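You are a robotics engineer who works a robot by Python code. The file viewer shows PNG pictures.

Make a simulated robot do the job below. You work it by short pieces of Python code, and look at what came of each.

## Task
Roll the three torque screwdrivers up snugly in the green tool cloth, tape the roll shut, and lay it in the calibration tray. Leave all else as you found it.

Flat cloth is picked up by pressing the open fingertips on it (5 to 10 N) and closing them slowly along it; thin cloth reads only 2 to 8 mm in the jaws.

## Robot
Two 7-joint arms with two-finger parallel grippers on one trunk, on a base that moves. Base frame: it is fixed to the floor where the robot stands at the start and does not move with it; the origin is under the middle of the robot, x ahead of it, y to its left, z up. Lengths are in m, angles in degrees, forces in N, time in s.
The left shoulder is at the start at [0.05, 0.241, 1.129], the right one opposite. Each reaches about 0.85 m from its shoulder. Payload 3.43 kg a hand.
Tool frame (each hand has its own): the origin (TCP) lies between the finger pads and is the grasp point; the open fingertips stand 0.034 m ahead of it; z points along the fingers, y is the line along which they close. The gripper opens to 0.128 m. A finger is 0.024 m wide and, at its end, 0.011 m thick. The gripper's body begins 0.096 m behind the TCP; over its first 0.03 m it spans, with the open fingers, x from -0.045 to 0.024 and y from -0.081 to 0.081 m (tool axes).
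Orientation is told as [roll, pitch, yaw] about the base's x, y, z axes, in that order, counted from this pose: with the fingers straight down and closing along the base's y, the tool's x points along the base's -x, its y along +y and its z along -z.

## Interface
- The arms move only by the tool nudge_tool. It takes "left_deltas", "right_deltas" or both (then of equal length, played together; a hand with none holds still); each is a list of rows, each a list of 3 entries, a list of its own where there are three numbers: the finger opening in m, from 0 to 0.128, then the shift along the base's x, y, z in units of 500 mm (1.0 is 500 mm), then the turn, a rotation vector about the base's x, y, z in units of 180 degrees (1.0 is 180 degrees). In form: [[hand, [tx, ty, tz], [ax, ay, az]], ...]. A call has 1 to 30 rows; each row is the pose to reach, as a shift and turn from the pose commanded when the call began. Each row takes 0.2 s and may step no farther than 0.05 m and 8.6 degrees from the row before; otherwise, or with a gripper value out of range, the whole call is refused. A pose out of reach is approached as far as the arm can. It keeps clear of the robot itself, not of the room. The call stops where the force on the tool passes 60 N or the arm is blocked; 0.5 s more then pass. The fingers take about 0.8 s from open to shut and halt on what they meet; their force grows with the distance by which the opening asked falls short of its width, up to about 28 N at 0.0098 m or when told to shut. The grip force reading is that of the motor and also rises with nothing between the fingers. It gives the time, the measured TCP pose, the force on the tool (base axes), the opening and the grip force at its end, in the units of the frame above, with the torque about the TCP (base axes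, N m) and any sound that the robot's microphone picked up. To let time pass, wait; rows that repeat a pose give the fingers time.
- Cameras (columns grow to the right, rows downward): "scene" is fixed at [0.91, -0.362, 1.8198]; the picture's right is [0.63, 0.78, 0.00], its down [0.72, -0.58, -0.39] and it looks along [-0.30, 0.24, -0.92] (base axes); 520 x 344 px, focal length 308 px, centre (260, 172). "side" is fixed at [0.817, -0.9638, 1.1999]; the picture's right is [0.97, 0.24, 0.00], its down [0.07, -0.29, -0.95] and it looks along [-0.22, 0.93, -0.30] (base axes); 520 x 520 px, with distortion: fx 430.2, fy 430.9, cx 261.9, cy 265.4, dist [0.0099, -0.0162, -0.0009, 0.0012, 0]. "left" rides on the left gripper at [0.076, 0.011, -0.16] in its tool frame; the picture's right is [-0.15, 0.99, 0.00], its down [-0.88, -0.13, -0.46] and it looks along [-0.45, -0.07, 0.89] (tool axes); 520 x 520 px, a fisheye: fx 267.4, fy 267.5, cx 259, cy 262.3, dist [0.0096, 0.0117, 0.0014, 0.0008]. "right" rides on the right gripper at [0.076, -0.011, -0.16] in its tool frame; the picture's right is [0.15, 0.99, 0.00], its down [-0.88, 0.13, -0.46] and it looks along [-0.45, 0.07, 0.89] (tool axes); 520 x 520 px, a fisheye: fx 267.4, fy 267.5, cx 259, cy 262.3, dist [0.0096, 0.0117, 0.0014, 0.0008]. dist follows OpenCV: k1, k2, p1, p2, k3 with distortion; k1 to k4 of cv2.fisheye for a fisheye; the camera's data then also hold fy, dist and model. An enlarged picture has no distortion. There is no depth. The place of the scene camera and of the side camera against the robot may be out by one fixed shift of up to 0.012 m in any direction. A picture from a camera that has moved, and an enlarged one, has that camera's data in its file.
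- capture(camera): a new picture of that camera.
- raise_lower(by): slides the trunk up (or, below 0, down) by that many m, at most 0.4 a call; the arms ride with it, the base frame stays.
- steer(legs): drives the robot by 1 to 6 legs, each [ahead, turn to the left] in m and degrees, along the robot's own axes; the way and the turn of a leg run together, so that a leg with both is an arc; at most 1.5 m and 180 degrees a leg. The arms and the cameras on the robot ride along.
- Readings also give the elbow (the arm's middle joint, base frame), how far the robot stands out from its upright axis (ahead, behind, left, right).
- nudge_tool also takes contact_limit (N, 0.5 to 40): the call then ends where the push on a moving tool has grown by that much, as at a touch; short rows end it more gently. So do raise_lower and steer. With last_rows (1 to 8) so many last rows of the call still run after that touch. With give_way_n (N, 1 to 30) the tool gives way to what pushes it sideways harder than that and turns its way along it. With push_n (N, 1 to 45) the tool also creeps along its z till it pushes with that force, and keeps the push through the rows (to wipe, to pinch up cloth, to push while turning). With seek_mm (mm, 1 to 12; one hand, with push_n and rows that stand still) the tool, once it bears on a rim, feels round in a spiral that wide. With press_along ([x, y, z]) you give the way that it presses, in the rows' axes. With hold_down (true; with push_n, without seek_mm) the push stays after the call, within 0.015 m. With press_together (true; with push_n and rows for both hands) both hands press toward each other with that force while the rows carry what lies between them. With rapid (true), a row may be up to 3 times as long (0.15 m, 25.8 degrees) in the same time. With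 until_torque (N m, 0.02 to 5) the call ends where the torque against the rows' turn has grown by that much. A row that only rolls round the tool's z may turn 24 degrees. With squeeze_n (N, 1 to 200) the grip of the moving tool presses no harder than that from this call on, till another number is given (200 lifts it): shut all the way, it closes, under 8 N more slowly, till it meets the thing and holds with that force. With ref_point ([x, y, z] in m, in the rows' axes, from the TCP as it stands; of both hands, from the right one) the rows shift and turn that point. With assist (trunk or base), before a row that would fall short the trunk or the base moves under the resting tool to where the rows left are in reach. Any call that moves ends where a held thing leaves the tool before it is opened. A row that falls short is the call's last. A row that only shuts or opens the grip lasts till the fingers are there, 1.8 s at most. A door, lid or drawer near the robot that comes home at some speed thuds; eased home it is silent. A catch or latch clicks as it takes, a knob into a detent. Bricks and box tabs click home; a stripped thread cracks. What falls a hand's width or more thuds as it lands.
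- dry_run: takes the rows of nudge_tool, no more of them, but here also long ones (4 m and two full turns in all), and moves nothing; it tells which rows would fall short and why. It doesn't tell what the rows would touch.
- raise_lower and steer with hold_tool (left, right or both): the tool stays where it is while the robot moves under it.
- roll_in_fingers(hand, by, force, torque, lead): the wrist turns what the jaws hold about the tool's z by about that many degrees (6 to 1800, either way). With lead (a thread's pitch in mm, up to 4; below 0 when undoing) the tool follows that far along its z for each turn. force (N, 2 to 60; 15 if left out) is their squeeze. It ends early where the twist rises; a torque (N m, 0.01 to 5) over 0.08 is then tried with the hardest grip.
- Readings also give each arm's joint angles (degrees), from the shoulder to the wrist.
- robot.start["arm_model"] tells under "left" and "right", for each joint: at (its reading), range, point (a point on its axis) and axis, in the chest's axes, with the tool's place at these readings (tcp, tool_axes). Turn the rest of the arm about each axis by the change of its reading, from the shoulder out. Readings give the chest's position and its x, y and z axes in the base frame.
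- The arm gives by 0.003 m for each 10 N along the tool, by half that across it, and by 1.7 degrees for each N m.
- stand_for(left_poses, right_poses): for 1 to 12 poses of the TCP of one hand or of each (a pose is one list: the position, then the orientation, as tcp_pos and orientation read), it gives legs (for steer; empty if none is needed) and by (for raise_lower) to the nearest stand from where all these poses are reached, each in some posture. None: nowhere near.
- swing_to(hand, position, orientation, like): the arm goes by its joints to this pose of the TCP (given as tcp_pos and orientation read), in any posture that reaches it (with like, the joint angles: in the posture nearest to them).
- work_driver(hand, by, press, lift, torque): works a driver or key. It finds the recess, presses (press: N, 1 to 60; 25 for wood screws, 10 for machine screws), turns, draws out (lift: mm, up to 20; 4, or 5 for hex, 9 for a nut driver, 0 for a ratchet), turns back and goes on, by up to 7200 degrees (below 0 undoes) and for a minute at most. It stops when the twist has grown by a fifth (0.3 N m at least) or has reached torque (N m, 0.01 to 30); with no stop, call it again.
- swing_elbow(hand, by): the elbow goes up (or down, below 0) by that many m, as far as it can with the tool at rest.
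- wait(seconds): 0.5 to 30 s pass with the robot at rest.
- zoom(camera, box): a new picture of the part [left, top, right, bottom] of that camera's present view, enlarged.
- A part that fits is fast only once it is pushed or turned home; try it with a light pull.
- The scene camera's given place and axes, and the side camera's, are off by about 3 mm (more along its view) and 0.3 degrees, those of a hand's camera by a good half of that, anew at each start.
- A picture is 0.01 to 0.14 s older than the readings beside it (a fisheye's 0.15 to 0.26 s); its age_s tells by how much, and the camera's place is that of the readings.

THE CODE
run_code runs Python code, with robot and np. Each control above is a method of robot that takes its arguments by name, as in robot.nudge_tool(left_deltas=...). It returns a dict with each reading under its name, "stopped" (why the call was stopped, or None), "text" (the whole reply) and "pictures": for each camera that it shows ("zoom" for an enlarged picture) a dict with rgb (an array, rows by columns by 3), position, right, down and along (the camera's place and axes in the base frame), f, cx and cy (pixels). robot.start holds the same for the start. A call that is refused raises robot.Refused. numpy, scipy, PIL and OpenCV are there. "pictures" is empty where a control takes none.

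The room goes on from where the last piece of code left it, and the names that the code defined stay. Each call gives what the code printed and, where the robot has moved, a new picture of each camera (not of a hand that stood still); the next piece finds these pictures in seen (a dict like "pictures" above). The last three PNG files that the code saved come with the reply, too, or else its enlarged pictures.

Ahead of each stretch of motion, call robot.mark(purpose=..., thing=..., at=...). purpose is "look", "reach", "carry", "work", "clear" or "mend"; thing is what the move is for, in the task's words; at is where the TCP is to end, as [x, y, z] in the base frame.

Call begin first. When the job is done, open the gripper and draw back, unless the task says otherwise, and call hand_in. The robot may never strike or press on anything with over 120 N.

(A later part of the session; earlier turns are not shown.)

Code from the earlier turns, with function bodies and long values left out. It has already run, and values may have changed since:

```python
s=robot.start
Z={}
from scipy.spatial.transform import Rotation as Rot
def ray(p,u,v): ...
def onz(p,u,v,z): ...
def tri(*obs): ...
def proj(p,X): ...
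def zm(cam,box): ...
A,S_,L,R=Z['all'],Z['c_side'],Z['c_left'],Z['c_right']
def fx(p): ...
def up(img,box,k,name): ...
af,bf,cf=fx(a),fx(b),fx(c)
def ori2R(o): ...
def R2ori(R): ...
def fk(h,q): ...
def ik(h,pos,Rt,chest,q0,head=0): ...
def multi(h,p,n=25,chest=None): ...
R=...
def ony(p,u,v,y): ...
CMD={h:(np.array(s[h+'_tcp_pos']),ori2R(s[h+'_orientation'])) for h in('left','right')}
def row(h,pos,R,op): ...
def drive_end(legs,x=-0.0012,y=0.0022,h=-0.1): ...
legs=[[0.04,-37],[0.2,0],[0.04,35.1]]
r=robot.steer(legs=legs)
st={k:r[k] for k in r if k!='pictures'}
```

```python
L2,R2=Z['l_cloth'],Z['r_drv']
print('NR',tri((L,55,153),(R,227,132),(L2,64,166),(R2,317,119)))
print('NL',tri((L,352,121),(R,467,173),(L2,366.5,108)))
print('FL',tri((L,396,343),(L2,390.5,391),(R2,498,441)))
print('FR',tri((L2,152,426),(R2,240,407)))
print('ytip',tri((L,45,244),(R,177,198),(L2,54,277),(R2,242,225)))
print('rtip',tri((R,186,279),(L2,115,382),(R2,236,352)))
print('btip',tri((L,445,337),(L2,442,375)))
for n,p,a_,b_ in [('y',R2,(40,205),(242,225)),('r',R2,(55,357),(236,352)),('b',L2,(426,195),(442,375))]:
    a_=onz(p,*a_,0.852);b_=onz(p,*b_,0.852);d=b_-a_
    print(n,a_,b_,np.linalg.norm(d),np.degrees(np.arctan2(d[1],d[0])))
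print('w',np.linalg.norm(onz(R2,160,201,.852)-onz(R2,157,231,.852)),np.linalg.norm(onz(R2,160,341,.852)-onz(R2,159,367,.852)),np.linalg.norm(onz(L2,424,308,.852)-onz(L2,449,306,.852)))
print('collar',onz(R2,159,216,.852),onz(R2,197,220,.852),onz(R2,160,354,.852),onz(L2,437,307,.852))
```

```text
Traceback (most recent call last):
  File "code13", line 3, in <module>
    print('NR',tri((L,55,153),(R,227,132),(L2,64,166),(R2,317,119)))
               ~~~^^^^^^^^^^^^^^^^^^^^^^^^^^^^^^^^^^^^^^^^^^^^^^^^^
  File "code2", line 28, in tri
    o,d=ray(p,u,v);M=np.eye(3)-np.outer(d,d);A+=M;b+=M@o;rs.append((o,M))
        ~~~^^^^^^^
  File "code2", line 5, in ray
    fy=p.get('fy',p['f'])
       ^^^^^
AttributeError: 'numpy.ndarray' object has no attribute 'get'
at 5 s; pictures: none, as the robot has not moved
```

```python
R1=Z['c_right'];L1=Z['c_left']
print('NR',tri((L1,55,153),(R1,227,132),(L2,64,166),(R2,317,119)))
print('NL',tri((L1,352,121),(R1,467,173),(L2,366.5,108)))
print('FL',tri((L1,396,343),(L2,390.5,391),(R2,498,441)))
print('FR',tri((L2,152,426),(R2,240,407)))
print('ytip',tri((L1,45,244),(R1,177,198),(L2,54,277),(R2,242,225)))
print('rtip',tri((R1,186,279),(L2,115,382),(R2,236,352)))
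print('btip',tri((L1,445,337),(L2,442,375)))
for n,p,a_,b_ in [('y',R2,(40,205),(242,225)),('r',R2,(55,357),(236,352)),('b',L2,(426,195),(442,375))]:
    a_=onz(p,*a_,0.852);b_=onz(p,*b_,0.852);d=b_-a_
    print(n,a_,b_,np.linalg.norm(d),np.degrees(np.arctan2(d[1],d[0])))
print('w',np.linalg.norm(onz(R2,160,201,.852)-onz(R2,157,231,.852)),np.linalg.norm(onz(R2,160,341,.852)-onz(R2,159,367,.852)),np.linalg.norm(onz(L2,424,308,.852)-onz(L2,449,306,.852)))
print('collar',onz(R2,159,216,.852),onz(R2,197,220,.852),onz(R2,160,354,.852),onz(L2,437,307,.852))
```

```text
NR (array([ 0.4952, -0.291 ,  0.8399]), [0.0009, 0.001, 0.0017, 0.002])
NL (array([ 0.5038, -0.0217,  0.8393]), [0.0006, 0.0014, 0.0013])
FL (array([ 0.7545, -0.0299,  0.8376]), [0.0003, 0.0015, 0.0013])
FR (array([ 0.7429, -0.3002,  0.8433]), [0.001, 0.001])
ytip (array([ 0.5778, -0.3358,  0.8492]), [0.0002, 0.0019, 0.0011, 0.0016])
rtip (array([ 0.6858, -0.3178,  0.851 ]), [0.0008, 0.0013, 0.001])
btip (array([0.7412, 0.0247, 0.8526]), [0.001, 0.001])
y [ 0.581  -0.5007  0.852 ] [ 0.5786 -0.3352  0.852 ] 0.1655256730463534 90.81634594045876
r [ 0.7087 -0.4815  0.852 ] [ 0.6864 -0.3178  0.852 ] 0.1652187152806392 97.76245866925201
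b [0.5755 0.0206 0.852 ] [0.7407 0.0239 0.852 ] 0.1652926353914308 1.1582541376797562
w 0.022950873238130155 0.024876492028657594 0.024371372645994538
collar [ 0.579  -0.4039  0.852 ] [ 0.5787 -0.3726  0.852 ] [ 0.6957 -0.3864  0.852 ] [0.6718 0.0235 0.852 ]
at 5 s; pictures: none, as the robot has not moved
```

```python
from scipy.spatial.transform import Slerp
from scipy.interpolate import PchipInterpolator
TZ=0.840
C0=np.array([0.624,-0.1605,TZ]);CY=-1.85
U=np.array([np.cos(np.radians(CY)),np.sin(np.radians(CY)),0]);V=np.array([-U[1],U[0],0]);W=np.array([0,0,1.])
def cl(u,v,h): return C0+u*U+v*V+h*W
def tocl(p): d=np.array(p)-C0; return np.array([d@U,d@V,d[2]])
def Ryaw(yaw,lean=0):
    # lean>0: the hand leans toward the robot (fingers point forward)
    return Rot.from_rotvec(-V*np.radians(lean)).as_matrix()@ori2R([0,0,yaw])
OP={'left':0.128,'right':0.128}
def sync(r,hands=('left','right')):
    for h in hands: CMD[h]=(np.array(r[h+'_tcp_pos']),ori2R(r[h+'_orientation']))
def brief(r,hands=('left','right')):
    print('t',r['time'],'stopped',r['stopped'])
    for h in hands:
        print(h,r[h+'_tcp_pos'],'cl',tocl(r[h+'_tcp_pos']),r[h+'_orientation'],'F',r[h+'_contact_force'],'T',r[h+'_torque'],'op',r[h+'_opening'],'gf',r[h+'_grasp_force'],'q',r[h+'_joint angles'])
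    known=('time','left_','right_','trunk','robot x','stands','chest')
    for l in r['text'].split('\n'):
        if not l.startswith(known): print('>>',l)
def path(h,wps):
    # wps: list of (n_rows,pos,R,opening); smooth through the waypoints
    ts=[0];ps=[CMD[h][0]];Rs=[CMD[h][1]];os_=[OP[h]]
    for n,p,R_,o in wps:
        ts.append(ts[-1]+n);ps.append(np.array(p if p is not None else ps[-1],float));Rs.append(R_ if R_ is not None else Rs[-1]);os_.append(o if o is not None else os_[-1])
    t=np.arange(1,ts[-1]+1)
    pp=PchipInterpolator(ts,np.array(ps))(t);rr=Slerp(ts,Rot.from_matrix(np.array(Rs)))(t).as_matrix();oo=np.interp(t,ts,os_)
    return [(pp[i],rr[i],oo[i]) for i in range(len(t))]
def go(left=None,right=None,dry=False,show=True,**kw):
    global st,last
    tr={h:path(h,w) for h,w in (('left',left),('right',right)) if w}
    n=max(len(v) for v in tr.values())
    args={}
    for h,v in tr.items():
        v+= [v[-1]]*(n-len(v))
        args[h+'_deltas']=[row(h,*x) for x in v]
    if dry:
        for h,v in tr.items():
            pp=[CMD[h]]+[x[:2] for x in v]
            print(h,n,'max step',max(np.linalg.norm(pp[i+1][0]-pp[i][0]) for i in range(n)).round(4),max(np.degrees(Rot.from_matrix(pp[i+1][1]@pp[i][1].T).magnitude()) for i in range(n)).round(1))
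        print(robot.dry_run(**args)['text']);return
    r=robot.nudge_tool(**args,**kw)
    for h,v in tr.items():
        OP[h]=v[-1][2]
        if r['stopped'] or 'push_n' in kw or np.linalg.norm(np.array(r[h+'_tcp_pos'])-v[-1][0])>0.006: sync(r,(h,))
        else: CMD[h]=(v[-1][0],v[-1][1])
    st={k:r[k] for k in r if k!='pictures'};last=r
    if show: brief(r,tuple(tr))
    return r
GY=np.array([0.580,-0.4327,0.880]);GR=np.array([0.6995,-0.4141,0.880]);GB=np.array([0.6435,0.0220,0.880])
robot.mark(purpose='reach',thing='yellow torque screwdriver',at=GY.tolist())
r=robot.swing_to(hand='right',position=[GY[0],GY[1],0.975],orientation=[0,0,-89.2],like=[105,68,-95,128,-78,95,-36])
brief(r);sync(r);st={k:r[k] for k in r if k!='pictures'}
```

```text
t 9.8 stopped None
left [0.6672, -0.0898, 1.1582] cl [0.0409 0.0721 0.3182] [-0.1, -0.1, -2.1] F [-0.4, -0.2, 0.0] T [-0.02, 0.01, -0.03] op 0.1278 gf 0.1 q [121.1, 18.8, -84.9, 79.0, -62.6, 109.3, -113.6]
right [0.58, -0.4325, 0.9761] cl [-0.0352 -0.2733  0.1361] [-0.2, 0.1, -89.0] F [-0.1, -1.0, 0.1] T [-0.01, -0.02, 0.01] op 0.128 gf 0.0 q [104.1, 66.0, -89.2, 123.7, -77.4, 98.1, -34.5]
at 10 s; pictures: scene, right, side
```

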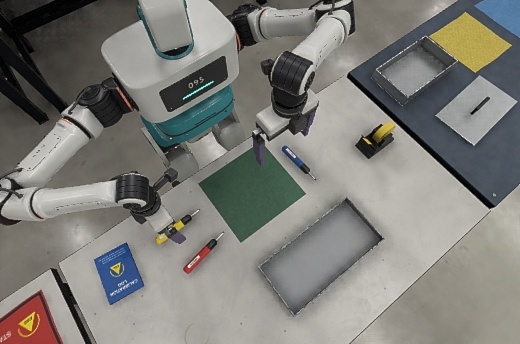

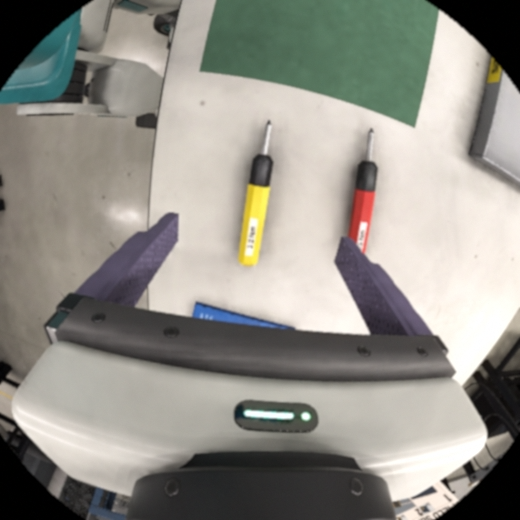

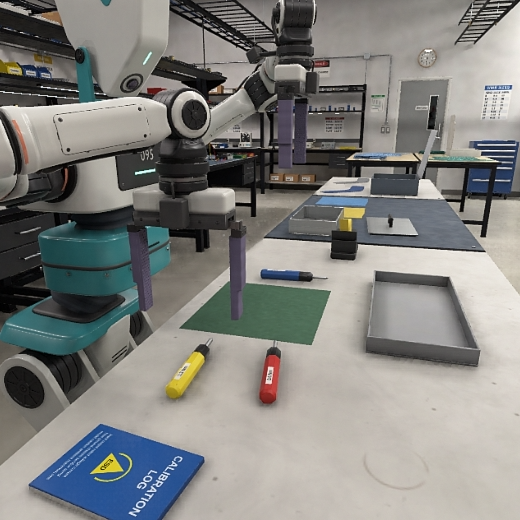

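```python
p=seen['right']
for n,a_,b_ in [('y',(248.5,264),(269,120)),('r',(366,190),(371,128))]:
    print(n,onz(p,*a_,0.852),onz(p,*b_,0.852))
print(onz(p,200,71,TZ),onz(p,416,127,TZ))
def dry(left=None,right=None):
    args={}
    if left: args['left_deltas']=[row('left',p,R_,0.04) for p,R_ in left]
    if right: args['right_deltas']=[row('right',p,R_,0.04) for p,R_ in right]
    print(robot.dry_run(**args)['text'])
RL,RR=Ryaw(90+CY),Ryaw(-90+CY)
dry(right=[(GY,Ryaw(-89.2)),(cl(0,-0.01,0.04),RR),(GR,Ryaw(-82.2)),(cl(-0.044,-0.01,0.04),Ryaw(-90+CY,45))],left=[(GB+[0,0,.1],Ryaw(1.2))]*4)
for sp in (0.11,0.10):
    dry(left=[(cl(0.11,sp,0.06),RL),(cl(0,sp,0.12),RL),(cl(-0.11,sp,0.034),RL)],right=[(cl(0.11,-sp,0.06),RR),(cl(0,-sp,0.12),RR),(cl(-0.11,-sp,0.034),RR)])
```

```text
y [ 0.5787 -0.5034  0.852 ] [ 0.5743 -0.3385  0.852 ]
r [ 0.6939 -0.3898  0.852 ] [ 0.6819 -0.3212  0.852 ]
[ 0.4937 -0.293   0.84  ] [ 0.7431 -0.3003  0.84  ]
every row is in reach
every row is in reach
every row is in reach
at 10 s; pictures: scene, side
```

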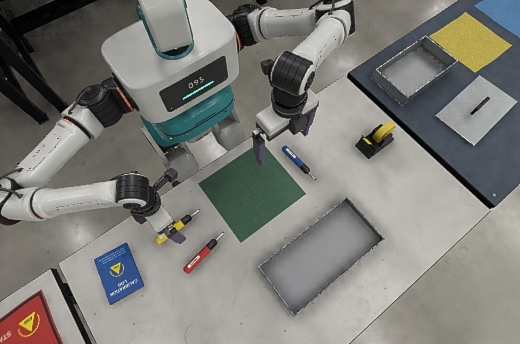

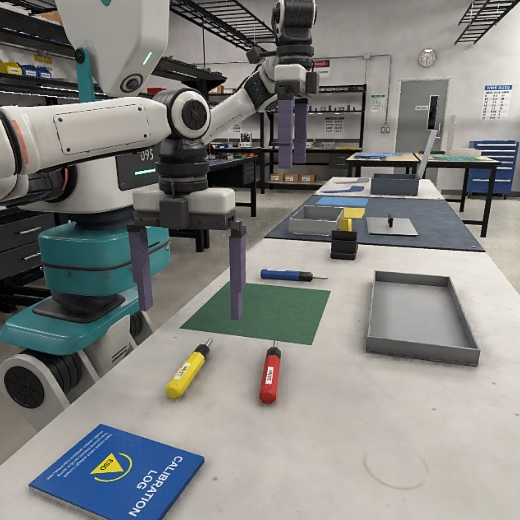

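```python
GY=np.array([0.578,-0.435,0.880]);RY=Ryaw(-88.8)
robot.mark(purpose='reach',thing='yellow torque screwdriver',at=GY.tolist())
go(right=[(3,GY+[0,0,0.035],RY,0.05),(3,GY,RY,0.045),(1,None,None,0.045),(1,None,None,0.0)])
```

```text
t 12.1 stopped None
right [0.5788, -0.4342, 0.877] cl [-0.0363 -0.275   0.037 ] [0.2, -0.1, -88.7] F [-0.1, -0.1, 0.0] T [0.01, 0.02, -0.03] op 0.0 gf 21.7 q [91.8, 68.1, -95.2, 126.8, -91.8, 86.8, -34.8]
>> right joints allow a turn about the tool's z of: [200.0, -130.0]
at 12 s; pictures: scene, right, side
```

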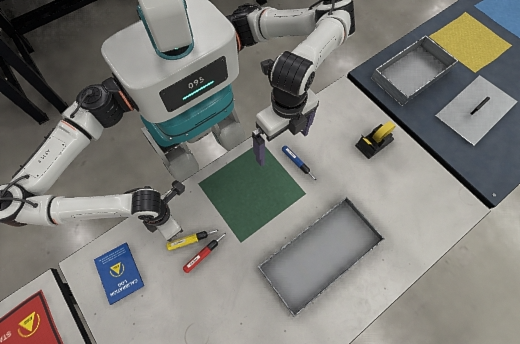

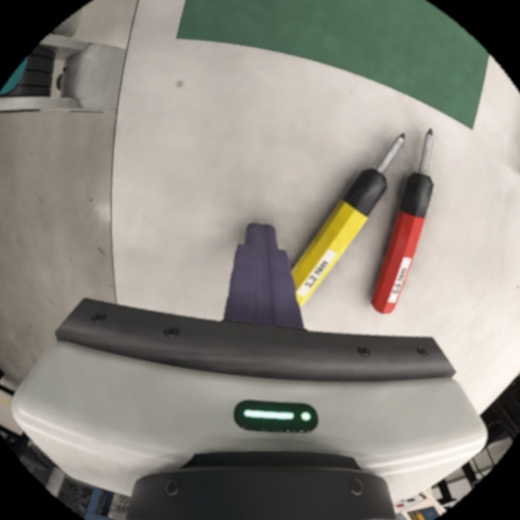

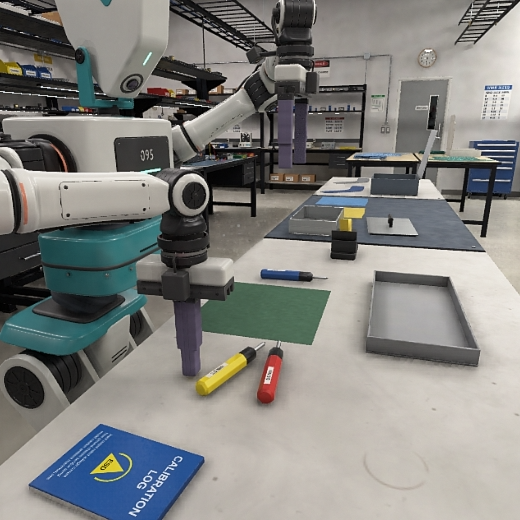

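```python
print(last['text'])
Z['m_side']=zm('side',[160,320,290,420])
Z['m_right']=zm('right',[220,110,450,340])
Z['m_scene']=zm('scene',[150,205,240,285])
for k,cam in (('m_side',fx(Z['m_side'])),('m_right',Z['m_right'])):
    print(k,[proj(cam,np.array([0.5788,-0.4342,0.877])+d).round(0) for d in ([0,-0.012,-0.034],[0,0.012,-0.034],[0,0,0])])
```

```text
time: 12.1
left_tcp_pos: [0.6675, -0.0902, 1.1584]
left_orientation: [-0.1, -0.1, -2.1]
left_contact_force: [-0.4, 0.2, -0.1]
left_mean force: [-0.05, -0.02, 0.03]
left_torque: [0.01, 0.0, 0.02]
left_opening: 0.1278
left_grasp_force: 0.0
left_joint angles: [121.2, 18.7, -84.8, 79.0, -62.6, 109.3, -113.6]
left_elbow: [0.5516, 0.163, 1.2866]
right_tcp_pos: [0.5788, -0.4342, 0.877]
right_orientation: [0.2, -0.1, -88.7]
right_contact_force: [-0.1, -0.1, 0.0]
right_mean force: [0.09, 1.9, 11.02]
right_torque: [0.01, 0.02, -0.03]
right_opening: 0.0
right_grasp_force: 21.7
right_joint angles: [91.8, 68.1, -95.2, 126.8, -91.8, 86.8, -34.8]
right_elbow: [0.3939, -0.676, 1.1306]
right joints allow a turn about the tool's z of: [200.0, -130.0]
trunk travel left (down, up): [-0.3, 0.101]
robot x, y, heading: [0.2299, -0.1456, -1.9]
stands out: [0.48, 0.28, 0.385, 0.584]
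chest position: [0.2311, -0.146, 1.1274]
chest axes: [[0.9993, -0.0382, -0.0002], [0.0382, 0.9993, 0.0003], [0.0002, -0.0003, 1.0]]
m_side [array([110., 289.]), array([135., 255.]), array([118., 191.])]
m_right [array([ 70., 333.]), array([ 78., 285.]), array([ 74., 342.])]
at 12 s; pictures: 039_zoom.png, 040_zoom.png, 041_zoom.png
```

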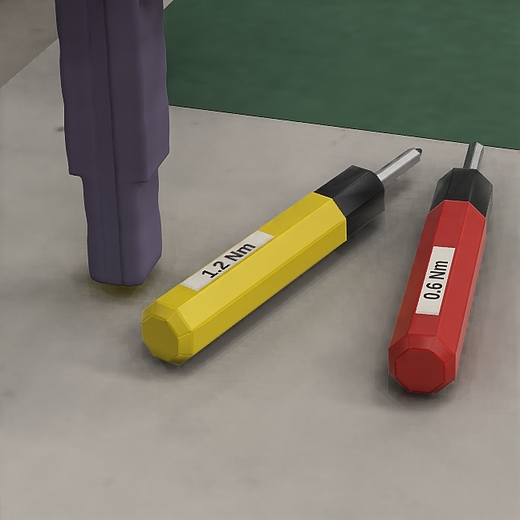

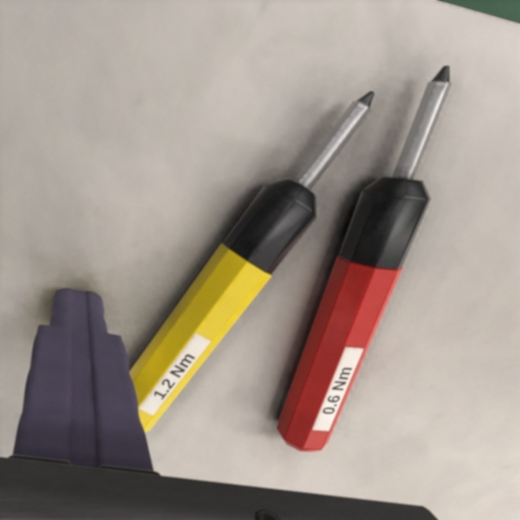

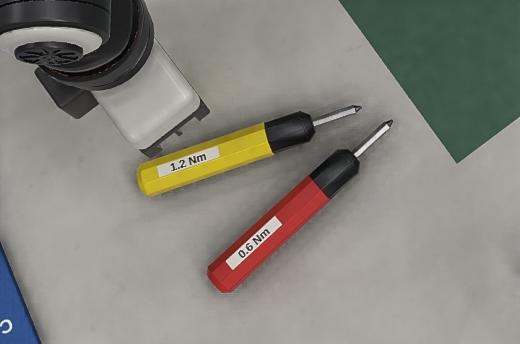

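```python
ms,mr,mc=fx(Z['m_side']),Z['m_right'],fx(Z['m_scene'])
print('ytip',tri((ms,421,150),(mr,373,92),(mc,362,108)))
print('ybutt',tri((ms,160,333),(mc,141,181)))
print('ycollar',onz(mr,246,258,.852),onz(mc,269,138,.852),'butt',onz(mc,141,181,.852),'tip',onz(mc,362,108,.852),onz(mr,373,92,.852))
print('red',onz(mr,300,443,.852),onz(mr,369,262,.852),onz(mr,447,66,.852),'|',onz(mc,216,283,.852),onz(mc,393,120,.852))
# fingertip in the tool frame, from the hand camera
tc=np.array(st['right_tcp_pos'])
o,d=ray(mr,78,289);t=(tc[0]-o[0])/d[0];print('tip edge rel TCP',o+t*d-tc)
print('tip tri',tri((mr,78,289),(ms,140,258))[0]-tc)
print('near tip',[ony(ms,u,v,-0.4462)-tc for u,v in ((90,280),(118,285),(145,284),(72,175))])
```

```text
ytip (array([ 0.6691, -0.3301,  0.8519]), [0.0003, 0.0009, 0.0009])
ybutt (array([ 0.6129, -0.4822,  0.8528]), [0.0, 0.0])
ycollar [ 0.6451 -0.3958  0.852 ] [ 0.6445 -0.3941  0.852 ] butt [ 0.6126 -0.4823  0.852 ] tip [ 0.6689 -0.3292  0.852 ] [ 0.6695 -0.3308  0.852 ]
red [ 0.7054 -0.4835  0.852 ] [ 0.6966 -0.3888  0.852 ] [ 0.6913 -0.3191  0.852 ] | [ 0.7043 -0.4792  0.852 ] [ 0.6901 -0.3168  0.852 ]
tip edge rel TCP [ 0.      0.0111 -0.0315]
tip tri [ 0.0012  0.0107 -0.0342]
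near tip [array([-0.0078, -0.012 , -0.0313]), array([ 0.0032, -0.012 , -0.0318]), array([ 0.0138, -0.012 , -0.0298]), array([-0.0123, -0.012 ,  0.0113])]
at 12 s; pictures: none, as the robot has not moved
```

```python
GY=np.array([0.6328,-0.4281,0.880]);RY=Ryaw(69.7-180)
robot.mark(purpose='mend',thing='yellow torque screwdriver',at=GY.tolist())
go(right=[(2,[0.583,-0.434,0.912],Ryaw(-94),0.0),(1,[0.597,-0.4325,0.920],Ryaw(-100),0.052),(3,GY+[0,0,0.04],RY,0.052)]);
```

```text
t 13.6 stopped None
right [0.6334, -0.4291, 0.9178] cl [ 0.0181 -0.2682  0.0778] [0.2, -0.5, -110.5] F [-0.3, 0.0, -0.2] T [-0.01, -0.04, 0.0] op 0.0516 gf 0.1 q [96.9, 59.5, -93.6, 114.2, -86.2, 91.0, -17.2]
>> right joints allow a turn about the tool's z of: [190.0, -150.0]
at 14 s; pictures: scene, right, side
```

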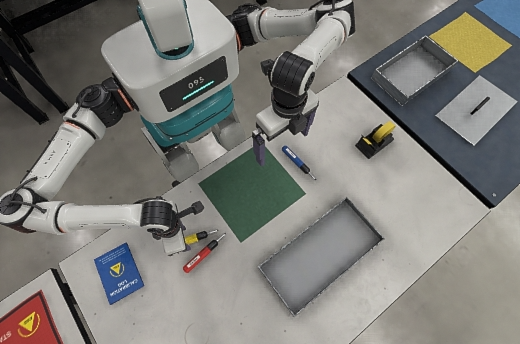

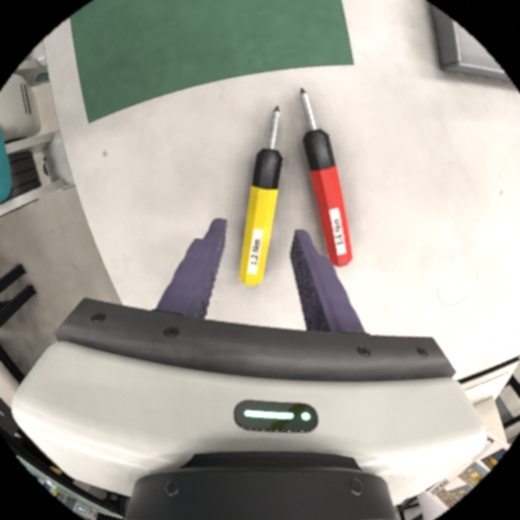

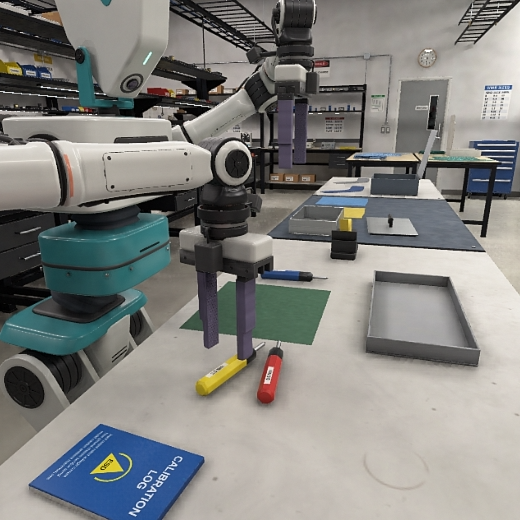

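```python
r=go(right=[(3,GY+[0,0,0.001],RY,0.052)])
if abs(r['right_contact_force'][2])<2 and r['right_tcp_pos'][2]<0.883:
    r=go(right=[(1,None,None,0.0)],squeeze_n=15)
```

```text
t 14.7 stopped None
right [0.6314, -0.4287, 0.879] cl [ 0.0161 -0.2678  0.039 ] [0.3, -0.3, -110.3] F [0.4, 0.7, 0.4] T [-0.01, 0.02, 0.0] op 0.0516 gf 0.0 q [92.4, 59.9, -95.6, 114.9, -90.8, 86.6, -16.9]
>> right joints allow a turn about the tool's z of: [180.0, -150.0]
t 16.4 stopped None
right [0.6315, -0.4286, 0.8791] cl [ 0.0162 -0.2677  0.0391] [0.3, -0.2, -110.3] F [0.4, 0.9, -0.4] T [-0.01, 0.01, -0.01] op 0.0223 gf 12.9 q [92.4, 59.9, -95.6, 114.9, -90.8, 86.6, -16.9]
>> right joints allow a turn about the tool's z of: [180.0, -150.0]
at 16 s; pictures: scene, right, side
```

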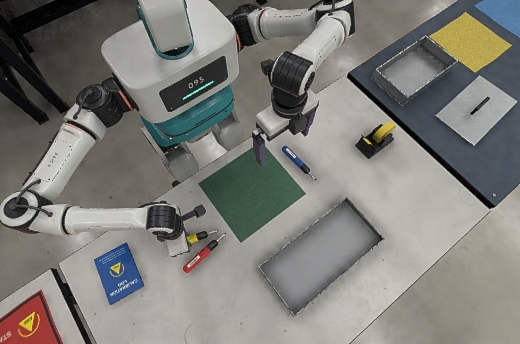

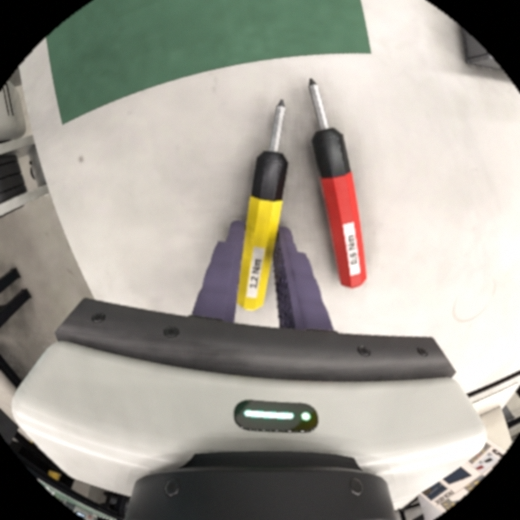

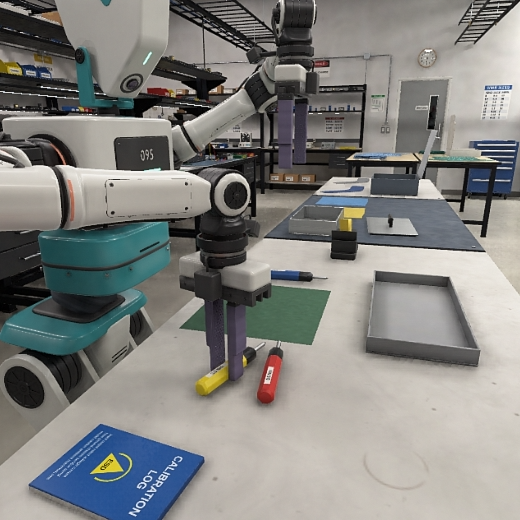

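```python
sync(st)
PF=cl(0.0,-0.017,0.0415);RB=Ryaw(1.3)
robot.mark(purpose='carry',thing='yellow torque screwdriver',at=PF.tolist())
wl=[(5,[0.650,0.015,1.04],RB,0.052),(5,GB+[0,0,0.045],RB,0.052)]
wr=[(2,[0.631,-0.424,0.915],Ryaw(-108),0.0),(5,cl(0.003,-0.13,0.088),Ryaw(-96),0.0),(4,cl(0,-0.02,0.068),RR,0.0),(3,PF,RR,0.0)]
go(left=wl,right=wr,dry=True)
r=go(left=wl,right=wr)
```

```text
left 14 max step 0.0387 0.7
right 14 max step 0.0359 2.4
every row is in reach
t 19.6 stopped None
left [0.6431, 0.0229, 0.926] cl [0.0132 0.1839 0.086 ] [0.1, 0.0, 1.1] F [0.1, -0.3, -0.6] T [0.01, 0.01, -0.01] op 0.0517 gf 0.0 q [106.9, 45.8, -104.4, 115.2, -80.3, 83.3, -109.4]
right [0.6241, -0.1758, 0.8824] cl [ 0.0006 -0.0153  0.0424] [0.1, 0.1, -92.0] F [0.8, 0.0, -1.1] T [-0.02, 0.0, -0.01] op 0.0223 gf 13.3 q [92.6, 17.0, -95.1, 102.7, -88.5, 85.1, -4.8]
>> left joints allow a turn about the tool's z of: [60.0, -290.0]
>> right joints allow a turn about the tool's z of: [180.0, -160.0]
at 20 s; pictures: scene, right, left, side
```

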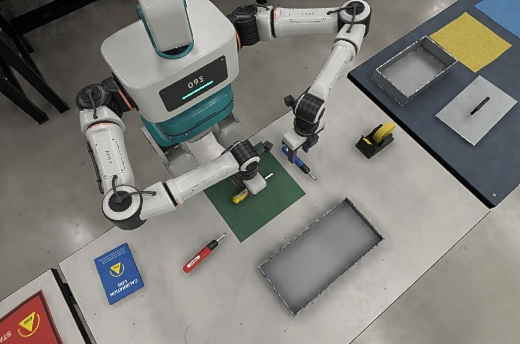

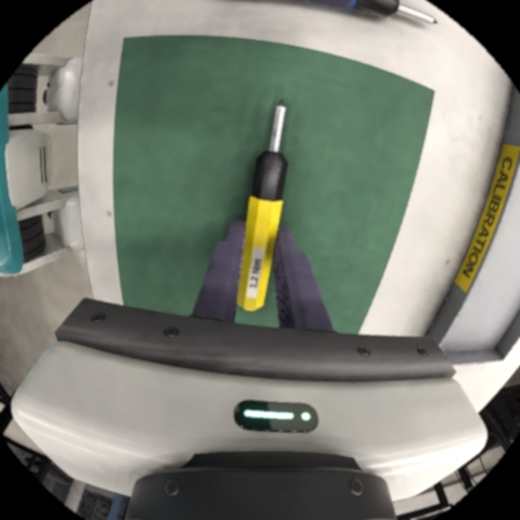

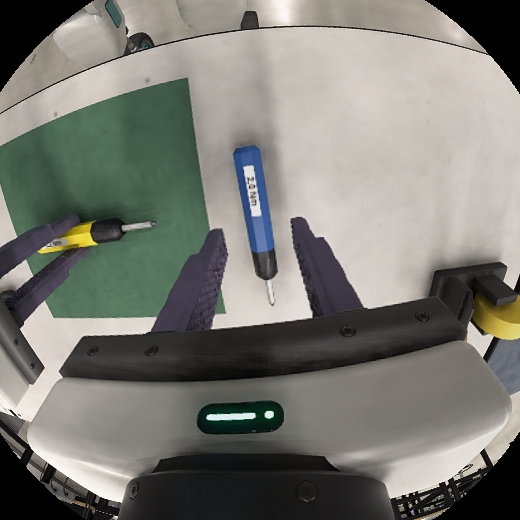

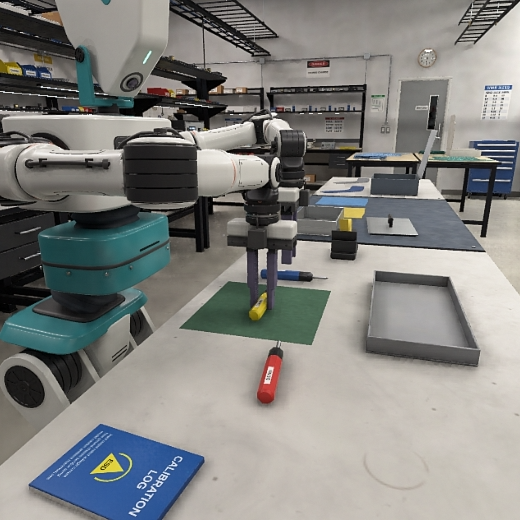

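```python
sync(st)
r=go(right=[(2,CMD['right'][0]+[0,0,-0.004],None,0.0)],contact_limit=1.5)
sync(st)
robot.mark(purpose='clear',thing='yellow torque screwdriver',at=cl(0,-0.017,0.08).tolist())
r=go(right=[(1,None,None,0.052)],show=False)
sync(st)
GR=np.array([0.6995,-0.4192,0.8795]);RRd=Ryaw(-85)
robot.mark(purpose='reach',thing='red torque screwdriver',at=GR.tolist())
r=go(right=[(2,cl(0,-0.022,0.078),RR,0.052),(5,[0.675,-0.34,0.935],Ryaw(-87),0.052),(3,GR+[0,0,0.04],RRd,0.052)])
```

```text
t 20.7 stopped stopped in row 2 (right hand): the force on the tool changed by as much as was asked; the commanded pose now lies on the row's line, as far along as the tool got
right [0.624, -0.1763, 0.8801] cl [ 0.0005 -0.0158  0.0401] [0.1, 0.0, -92.0] F [-0.1, 0.0, 1.7] T [-0.13, 0.01, -0.01] op 0.0223 gf 13.2 q [92.4, 16.9, -95.3, 102.6, -88.8, 85.0, -4.7]
>> right joints allow a turn about the tool's z of: [180.0, -160.0]
>> stopped in row 2 (right hand): the force on the tool changed by as much as was asked; the commanded pose now lies on the row's line, as far along as the tool got
t 24.0 stopped None
right [0.7006, -0.4211, 0.9174] cl [ 0.085  -0.258   0.0774] [-0.4, 0.2, -85.2] F [0.7, -0.2, 0.7] T [-0.03, 0.03, 0.02] op 0.0523 gf 0.0 q [96.3, 49.8, -93.5, 97.4, -85.3, 91.0, -49.5]
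>> right joints allow a turn about the tool's z of: [220.0, -120.0]
at 24 s; pictures: scene, right, side
```

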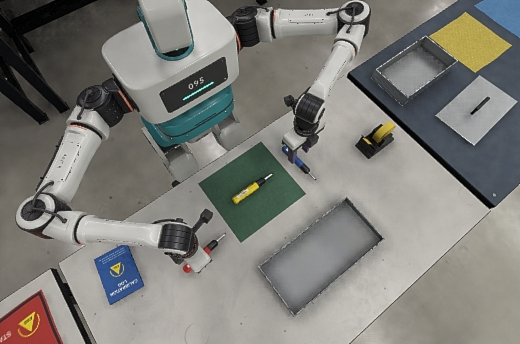

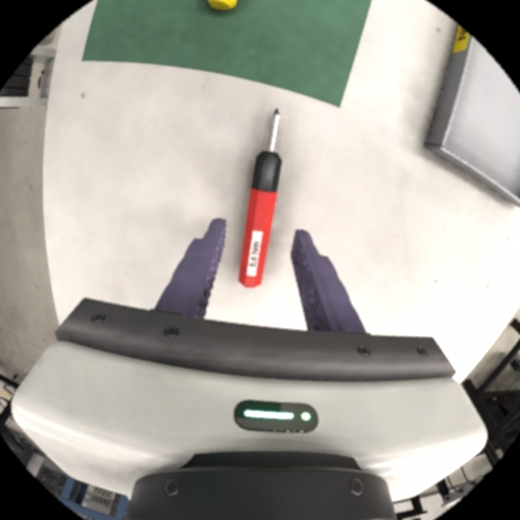

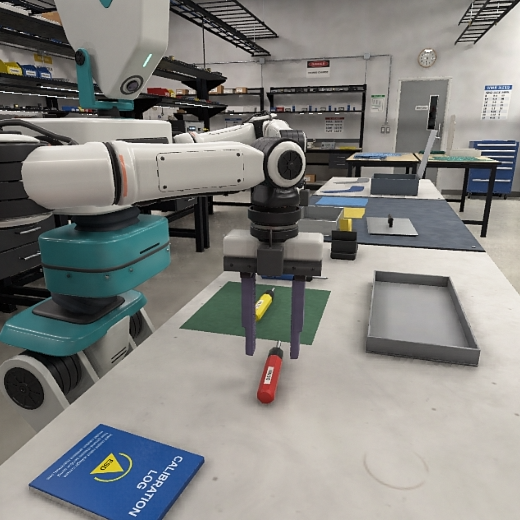

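```python
p=seen['right'];print('red',onz(p,250,284,.852),onz(p,277,108,.852))
pl=robot.capture(camera='left')['pictures']['left']
print('blue',onz(pl,247,150,.852),onz(pl,272.5,306,.852))
sync(st)
GR=np.array([0.6995,-0.4200,0.8808]);GB=np.array([0.6385,0.0222,0.8812])
robot.mark(purpose='reach',thing='red and blue torque screwdrivers',at=GR.tolist())
r=go(right=[(3,GR,RRd,0.052)],left=[(3,GB,RB,0.052)])
if abs(r['right_contact_force'][2])<2 and abs(r['left_contact_force'][2])<2:
    r=go(right=[(1,None,None,0.0)],left=[(1,None,None,0.0)],squeeze_n=15)
Z['yl']=zm('left',[0,130,200,330]);Z['ys']=zm('scene',[195,140,310,245])
```

```text
red [ 0.7053 -0.4824  0.852 ] [ 0.691  -0.3185  0.852 ]
blue [0.578  0.0202 0.852 ] [0.7395 0.0242 0.852 ]
t 25.0 stopped None
left [0.6375, 0.0191, 0.8819] cl [0.0077 0.1799 0.0419] [0.0, 0.0, 1.1] F [0.1, -0.4, 0.3] T [0.0, -0.03, -0.01] op 0.0517 gf 0.1 q [102.6, 45.6, -106.5, 116.6, -85.5, 79.6, -107.5]
right [0.6989, -0.4173, 0.8805] cl [ 0.0832 -0.2542  0.0405] [-0.1, -0.2, -84.6] F [-0.7, -0.7, -0.5] T [0.0, -0.01, 0.0] op 0.0523 gf 0.0 q [92.5, 49.7, -95.0, 98.6, -89.0, 86.9, -48.8]
>> left joints allow a turn about the tool's z of: [60.0, -280.0]
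>> right joints allow a turn about the tool's z of: [220.0, -120.0]
t 26.7 stopped None
left [0.6373, 0.0191, 0.8819] cl [0.0075 0.1799 0.0419] [0.1, 0.0, 1.1] F [-0.1, -0.7, 0.0] T [-0.01, 0.02, 0.03] op 0.0226 gf 13.7 q [102.6, 45.6, -106.5, 116.6, -85.5, 79.6, -107.4]
right [0.6983, -0.4185, 0.8805] cl [ 0.0826 -0.2555  0.0405] [0.3, 0.1, -84.7] F [-0.2, -0.4, -0.5] T [-0.01, 0.01, -0.01] op 0.0227 gf 13.1 q [92.4, 50.3, -94.9, 98.9, -89.1, 86.5, -48.9]
>> left joints allow a turn about the tool's z of: [60.0, -280.0]
>> right joints allow a turn about the tool's z of: [220.0, -120.0]
at 27 s; pictures: scene, right, left, side, 057_zoom.png, 058_zoom.png
```

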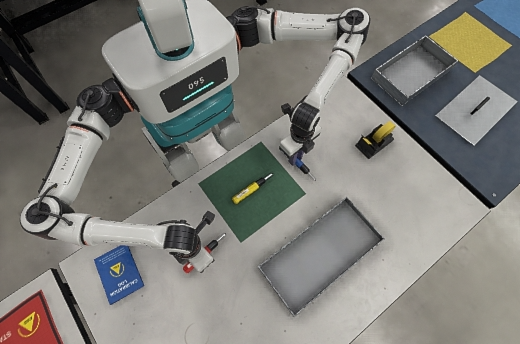

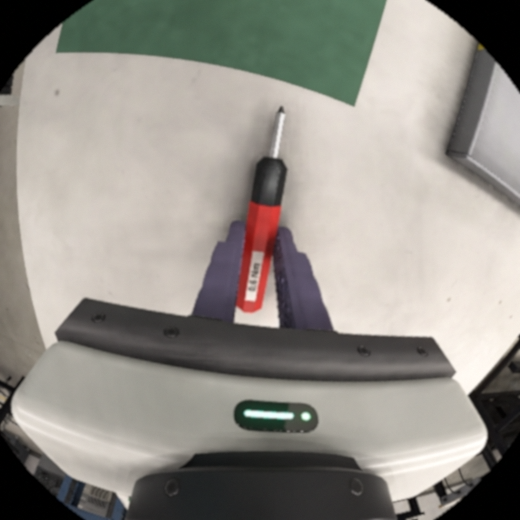

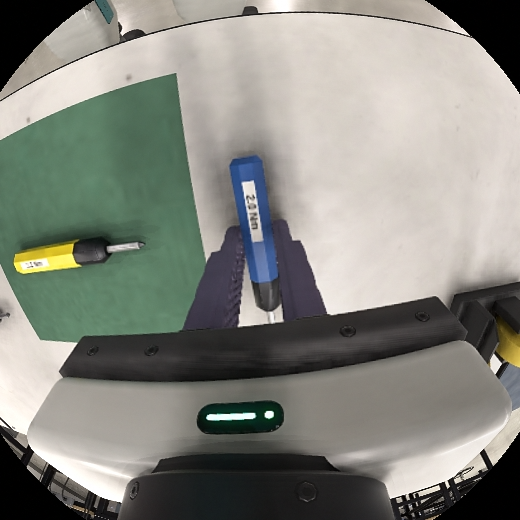

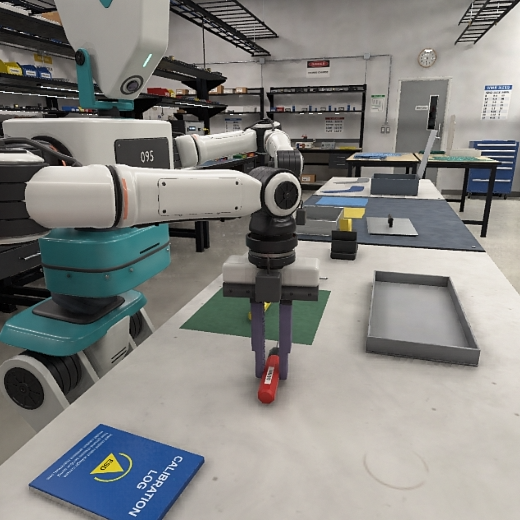

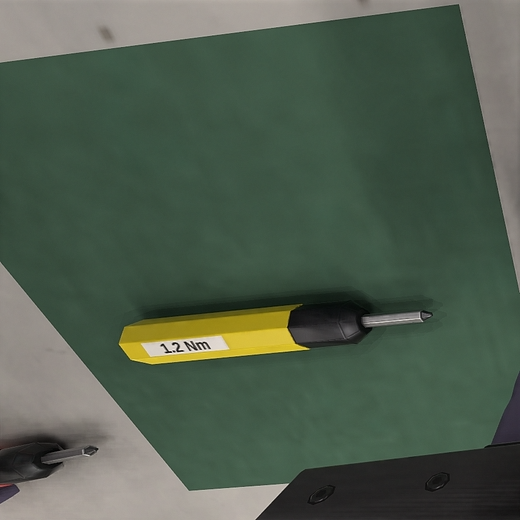

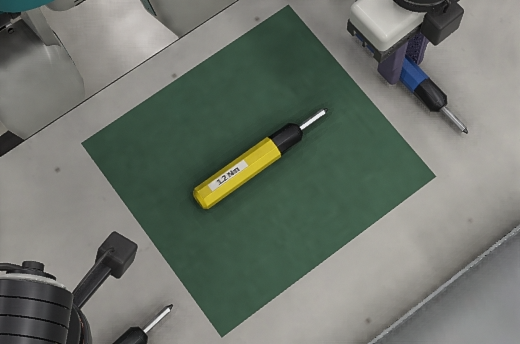

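```python
yl,ys=Z['yl'],fx(Z['ys'])
print(tocl(onz(yl,125,345,.853)),tocl(onz(yl,296,327,.853)),tocl(onz(yl,432,315,.853)))
print(tocl(onz(ys,199,201,.853)),tocl(onz(ys,327,109,.853)))
print([tocl(onz(ys,u,v,.841)) for u,v in ((81,143),(289,4),(436,177),(222,338))])
print([tocl(onz(yl,u,v,.841)) for u,v in ((459,4),(189,490))])
sync(st)
def at_tip(p,R_,d=0.034): return np.array(p)-R_[:,2]*d
for lean in (45,40):
    Rl=Ryaw(-90+CY,lean);pc=cl(-0.028,-0.010,0.0235)
    wr=[(2,GR+[0,0.004,0.035],Ryaw(-86,3),0.0),(7,at_tip(cl(-0.02,-0.08,0.065),Ryaw(-90+CY,lean*0.8),0.0285),Ryaw(-90+CY,lean*0.8),0.0),(3,at_tip(pc+[-0.004,0,0.018],Rl,0.0285),Rl,0.0),(2,at_tip(pc,Rl,0.0285),Rl,0.0)]
    go(right=wr,dry=True)
    ch=np.array(st['chest position'])
    q,e,ea=ik('right',wr[-1][1],Rl,ch,np.array(st['right_joint angles']),head=-2.2);print(q.round(0),e,fk('right',q)[2][5],fk('right',q)[2][3])
```

```text
[ 0.0025 -0.0831  0.013 ] [0.0011 0.0149 0.013 ] [0.0013 0.0895 0.013 ]
[ 0.0025 -0.0755  0.013 ] [0.001 0.086 0.013]
[array([-0.1246, -0.1351,  0.001 ]), array([-0.1248,  0.1323,  0.001 ]), array([0.1223, 0.1318, 0.001 ]), array([ 0.123 , -0.1347,  0.001 ])]
[array([-0.1254,  0.1346,  0.001 ]), array([ 0.1227, -0.1326,  0.001 ])]
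right 14 max step 0.0397 4.8
right hand would fall short: row 12, 13, 14 (row 12: the arm would meet the robot's body; short by 0.01 m and 2.0 degrees; the last pose is in reach with the trunk moved by 0.05 m; with assist the robot looks for a place from which the rows are in reach)
[  80.    6. -102.  134. -144.  115.   31.] 0.003165115464244687 [ 0.1785 -0.0108 -0.0752] [ 0.3545 -0.2541 -0.0595]
right 14 max step 0.0395 4.2
every row is in reach
[  78.    8.  -96.  133. -139.  113.   27.] 0.002661854502872258 [ 0.1956 -0.0106 -0.0596] [ 0.3522 -0.2672 -0.0664]
at 27 s; pictures: scene, side
```

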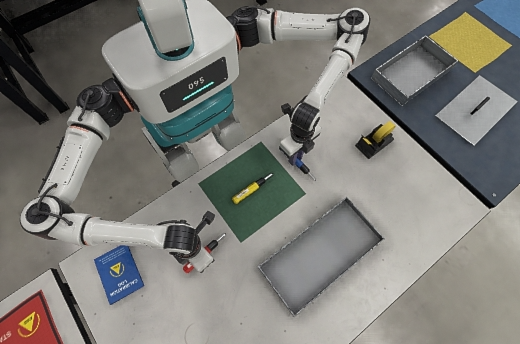

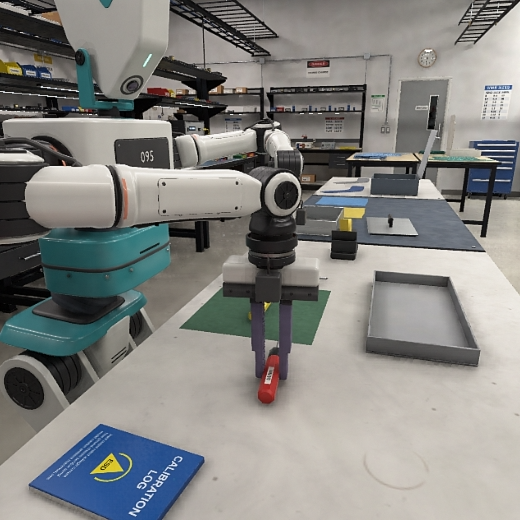

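```python
sync(st)
lean=38;Rl=Ryaw(-90+CY,lean);pc=cl(0.0015-0.029,-0.011,0.0225)
robot.mark(purpose='carry',thing='red torque screwdriver',at=at_tip(pc,Rl,0.0285).tolist())
R8=Ryaw(-90+CY,lean*0.8)
wr=[(2,CMD['right'][0]+[0,0.004,0.035],Ryaw(-86,3),0.0),(7,at_tip(cl(-0.02,-0.08,0.065),R8,0.0285),R8,0.0),(4,at_tip(pc+[0,0,0.012],Rl,0.0285),Rl,0.0)]
r=go(right=wr);sync(st)
print('red centre',tocl(CMD['right'][0]+CMD['right'][1][:,2]*0.0285))
Z['a']=zm('side',[215,265,305,345]);Z['b']=zm('left',[0,150,170,320])
```

```text
t 29.8 stopped None
right [0.5793, -0.171, 0.8998] cl [-0.0443 -0.0119  0.0598] [37.9, 0.1, -92.0] F [0.3, 0.0, -0.3] T [0.03, 0.0, 0.03] op 0.0227 gf 12.6 q [96.0, 7.2, -103.3, 133.2, -124.7, 99.7, 36.7]
>> right joints allow a turn about the tool's z of: [150.0, -230.0]
red centre [-0.0268 -0.0119  0.0373]
at 30 s; pictures: scene, right, side, 064_zoom.png, 065_zoom.png
```

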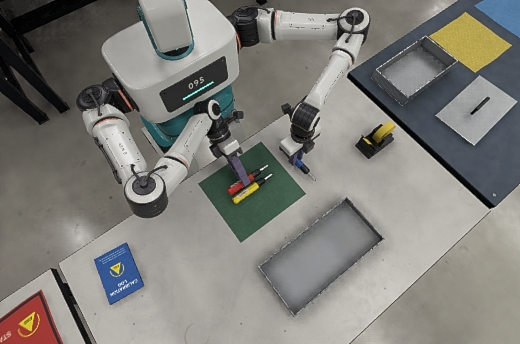

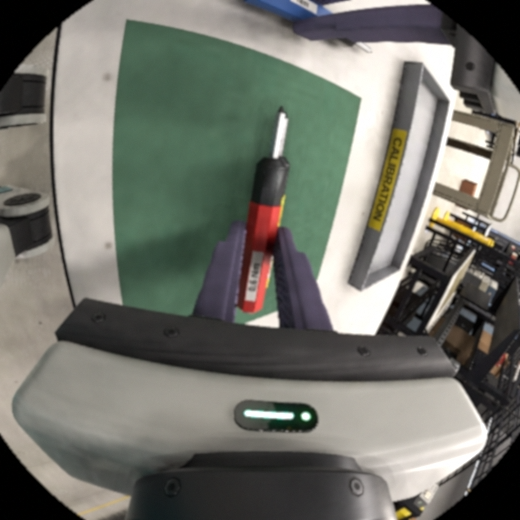

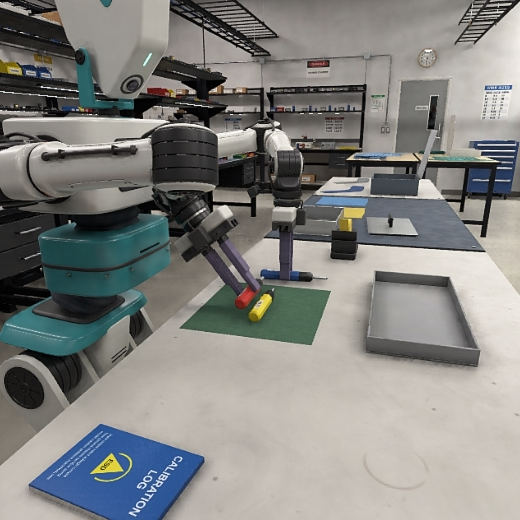

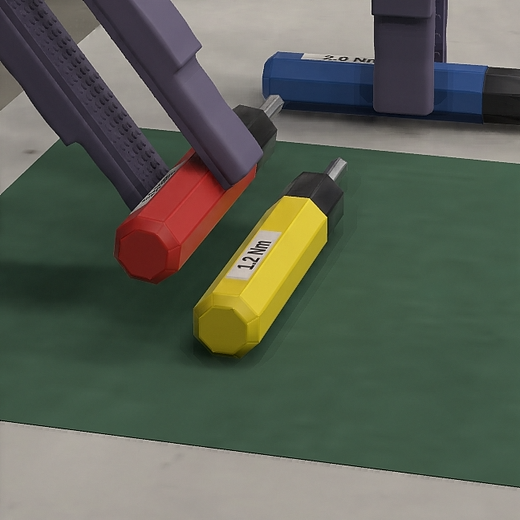

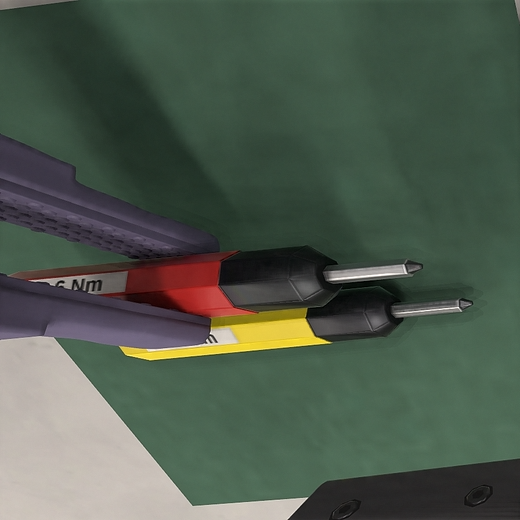

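```python
r=go(right=[(3,CMD['right'][0]+[0,0,-0.0158],None,0.0)],contact_limit=2);sync(st)
print('red centre',tocl(CMD['right'][0]+CMD['right'][1][:,2]*0.0285))
up_c=U*np.cos(np.radians(38))+W*np.sin(np.radians(38))
p0=CMD['right'][0]
robot.mark(purpose='clear',thing='red torque screwdriver',at=(p0+[0,0,0.05]).tolist())
r=go(right=[(1,p0+up_c*0.002,None,0.031),(2,p0+up_c*0.004,None,0.031)]);sync(st)
Z['a']=zm('side',[215,265,305,345]);Z['b']=zm('left',[0,150,170,320])
```

```text
t 30.7 stopped None
right [0.5792, -0.1701, 0.8822] cl [-0.0445 -0.011   0.0422] [37.9, 0.1, -92.0] F [0.5, -0.5, -0.7] T [-0.01, 0.01, 0.01] op 0.0227 gf 13.1 q [94.4, 6.8, -105.9, 132.5, -127.6, 98.8, 37.4]
>> right joints allow a turn about the tool's z of: [150.0, -200.0]
red centre [-0.027  -0.011   0.0197]
t 31.5 stopped None
right [0.5833, -0.1713, 0.8858] cl [-0.0403 -0.0121  0.0458] [37.8, 0.2, -92.0] F [0.1, -0.3, 0.6] T [0.01, 0.0, -0.02] op 0.0314 gf 0.2 q [94.7, 7.2, -105.5, 132.2, -127.2, 98.4, 36.6]
>> right joints allow a turn about the tool's z of: [150.0, -210.0]
at 32 s; pictures: scene, right, side, 069_zoom.png, 070_zoom.png
```

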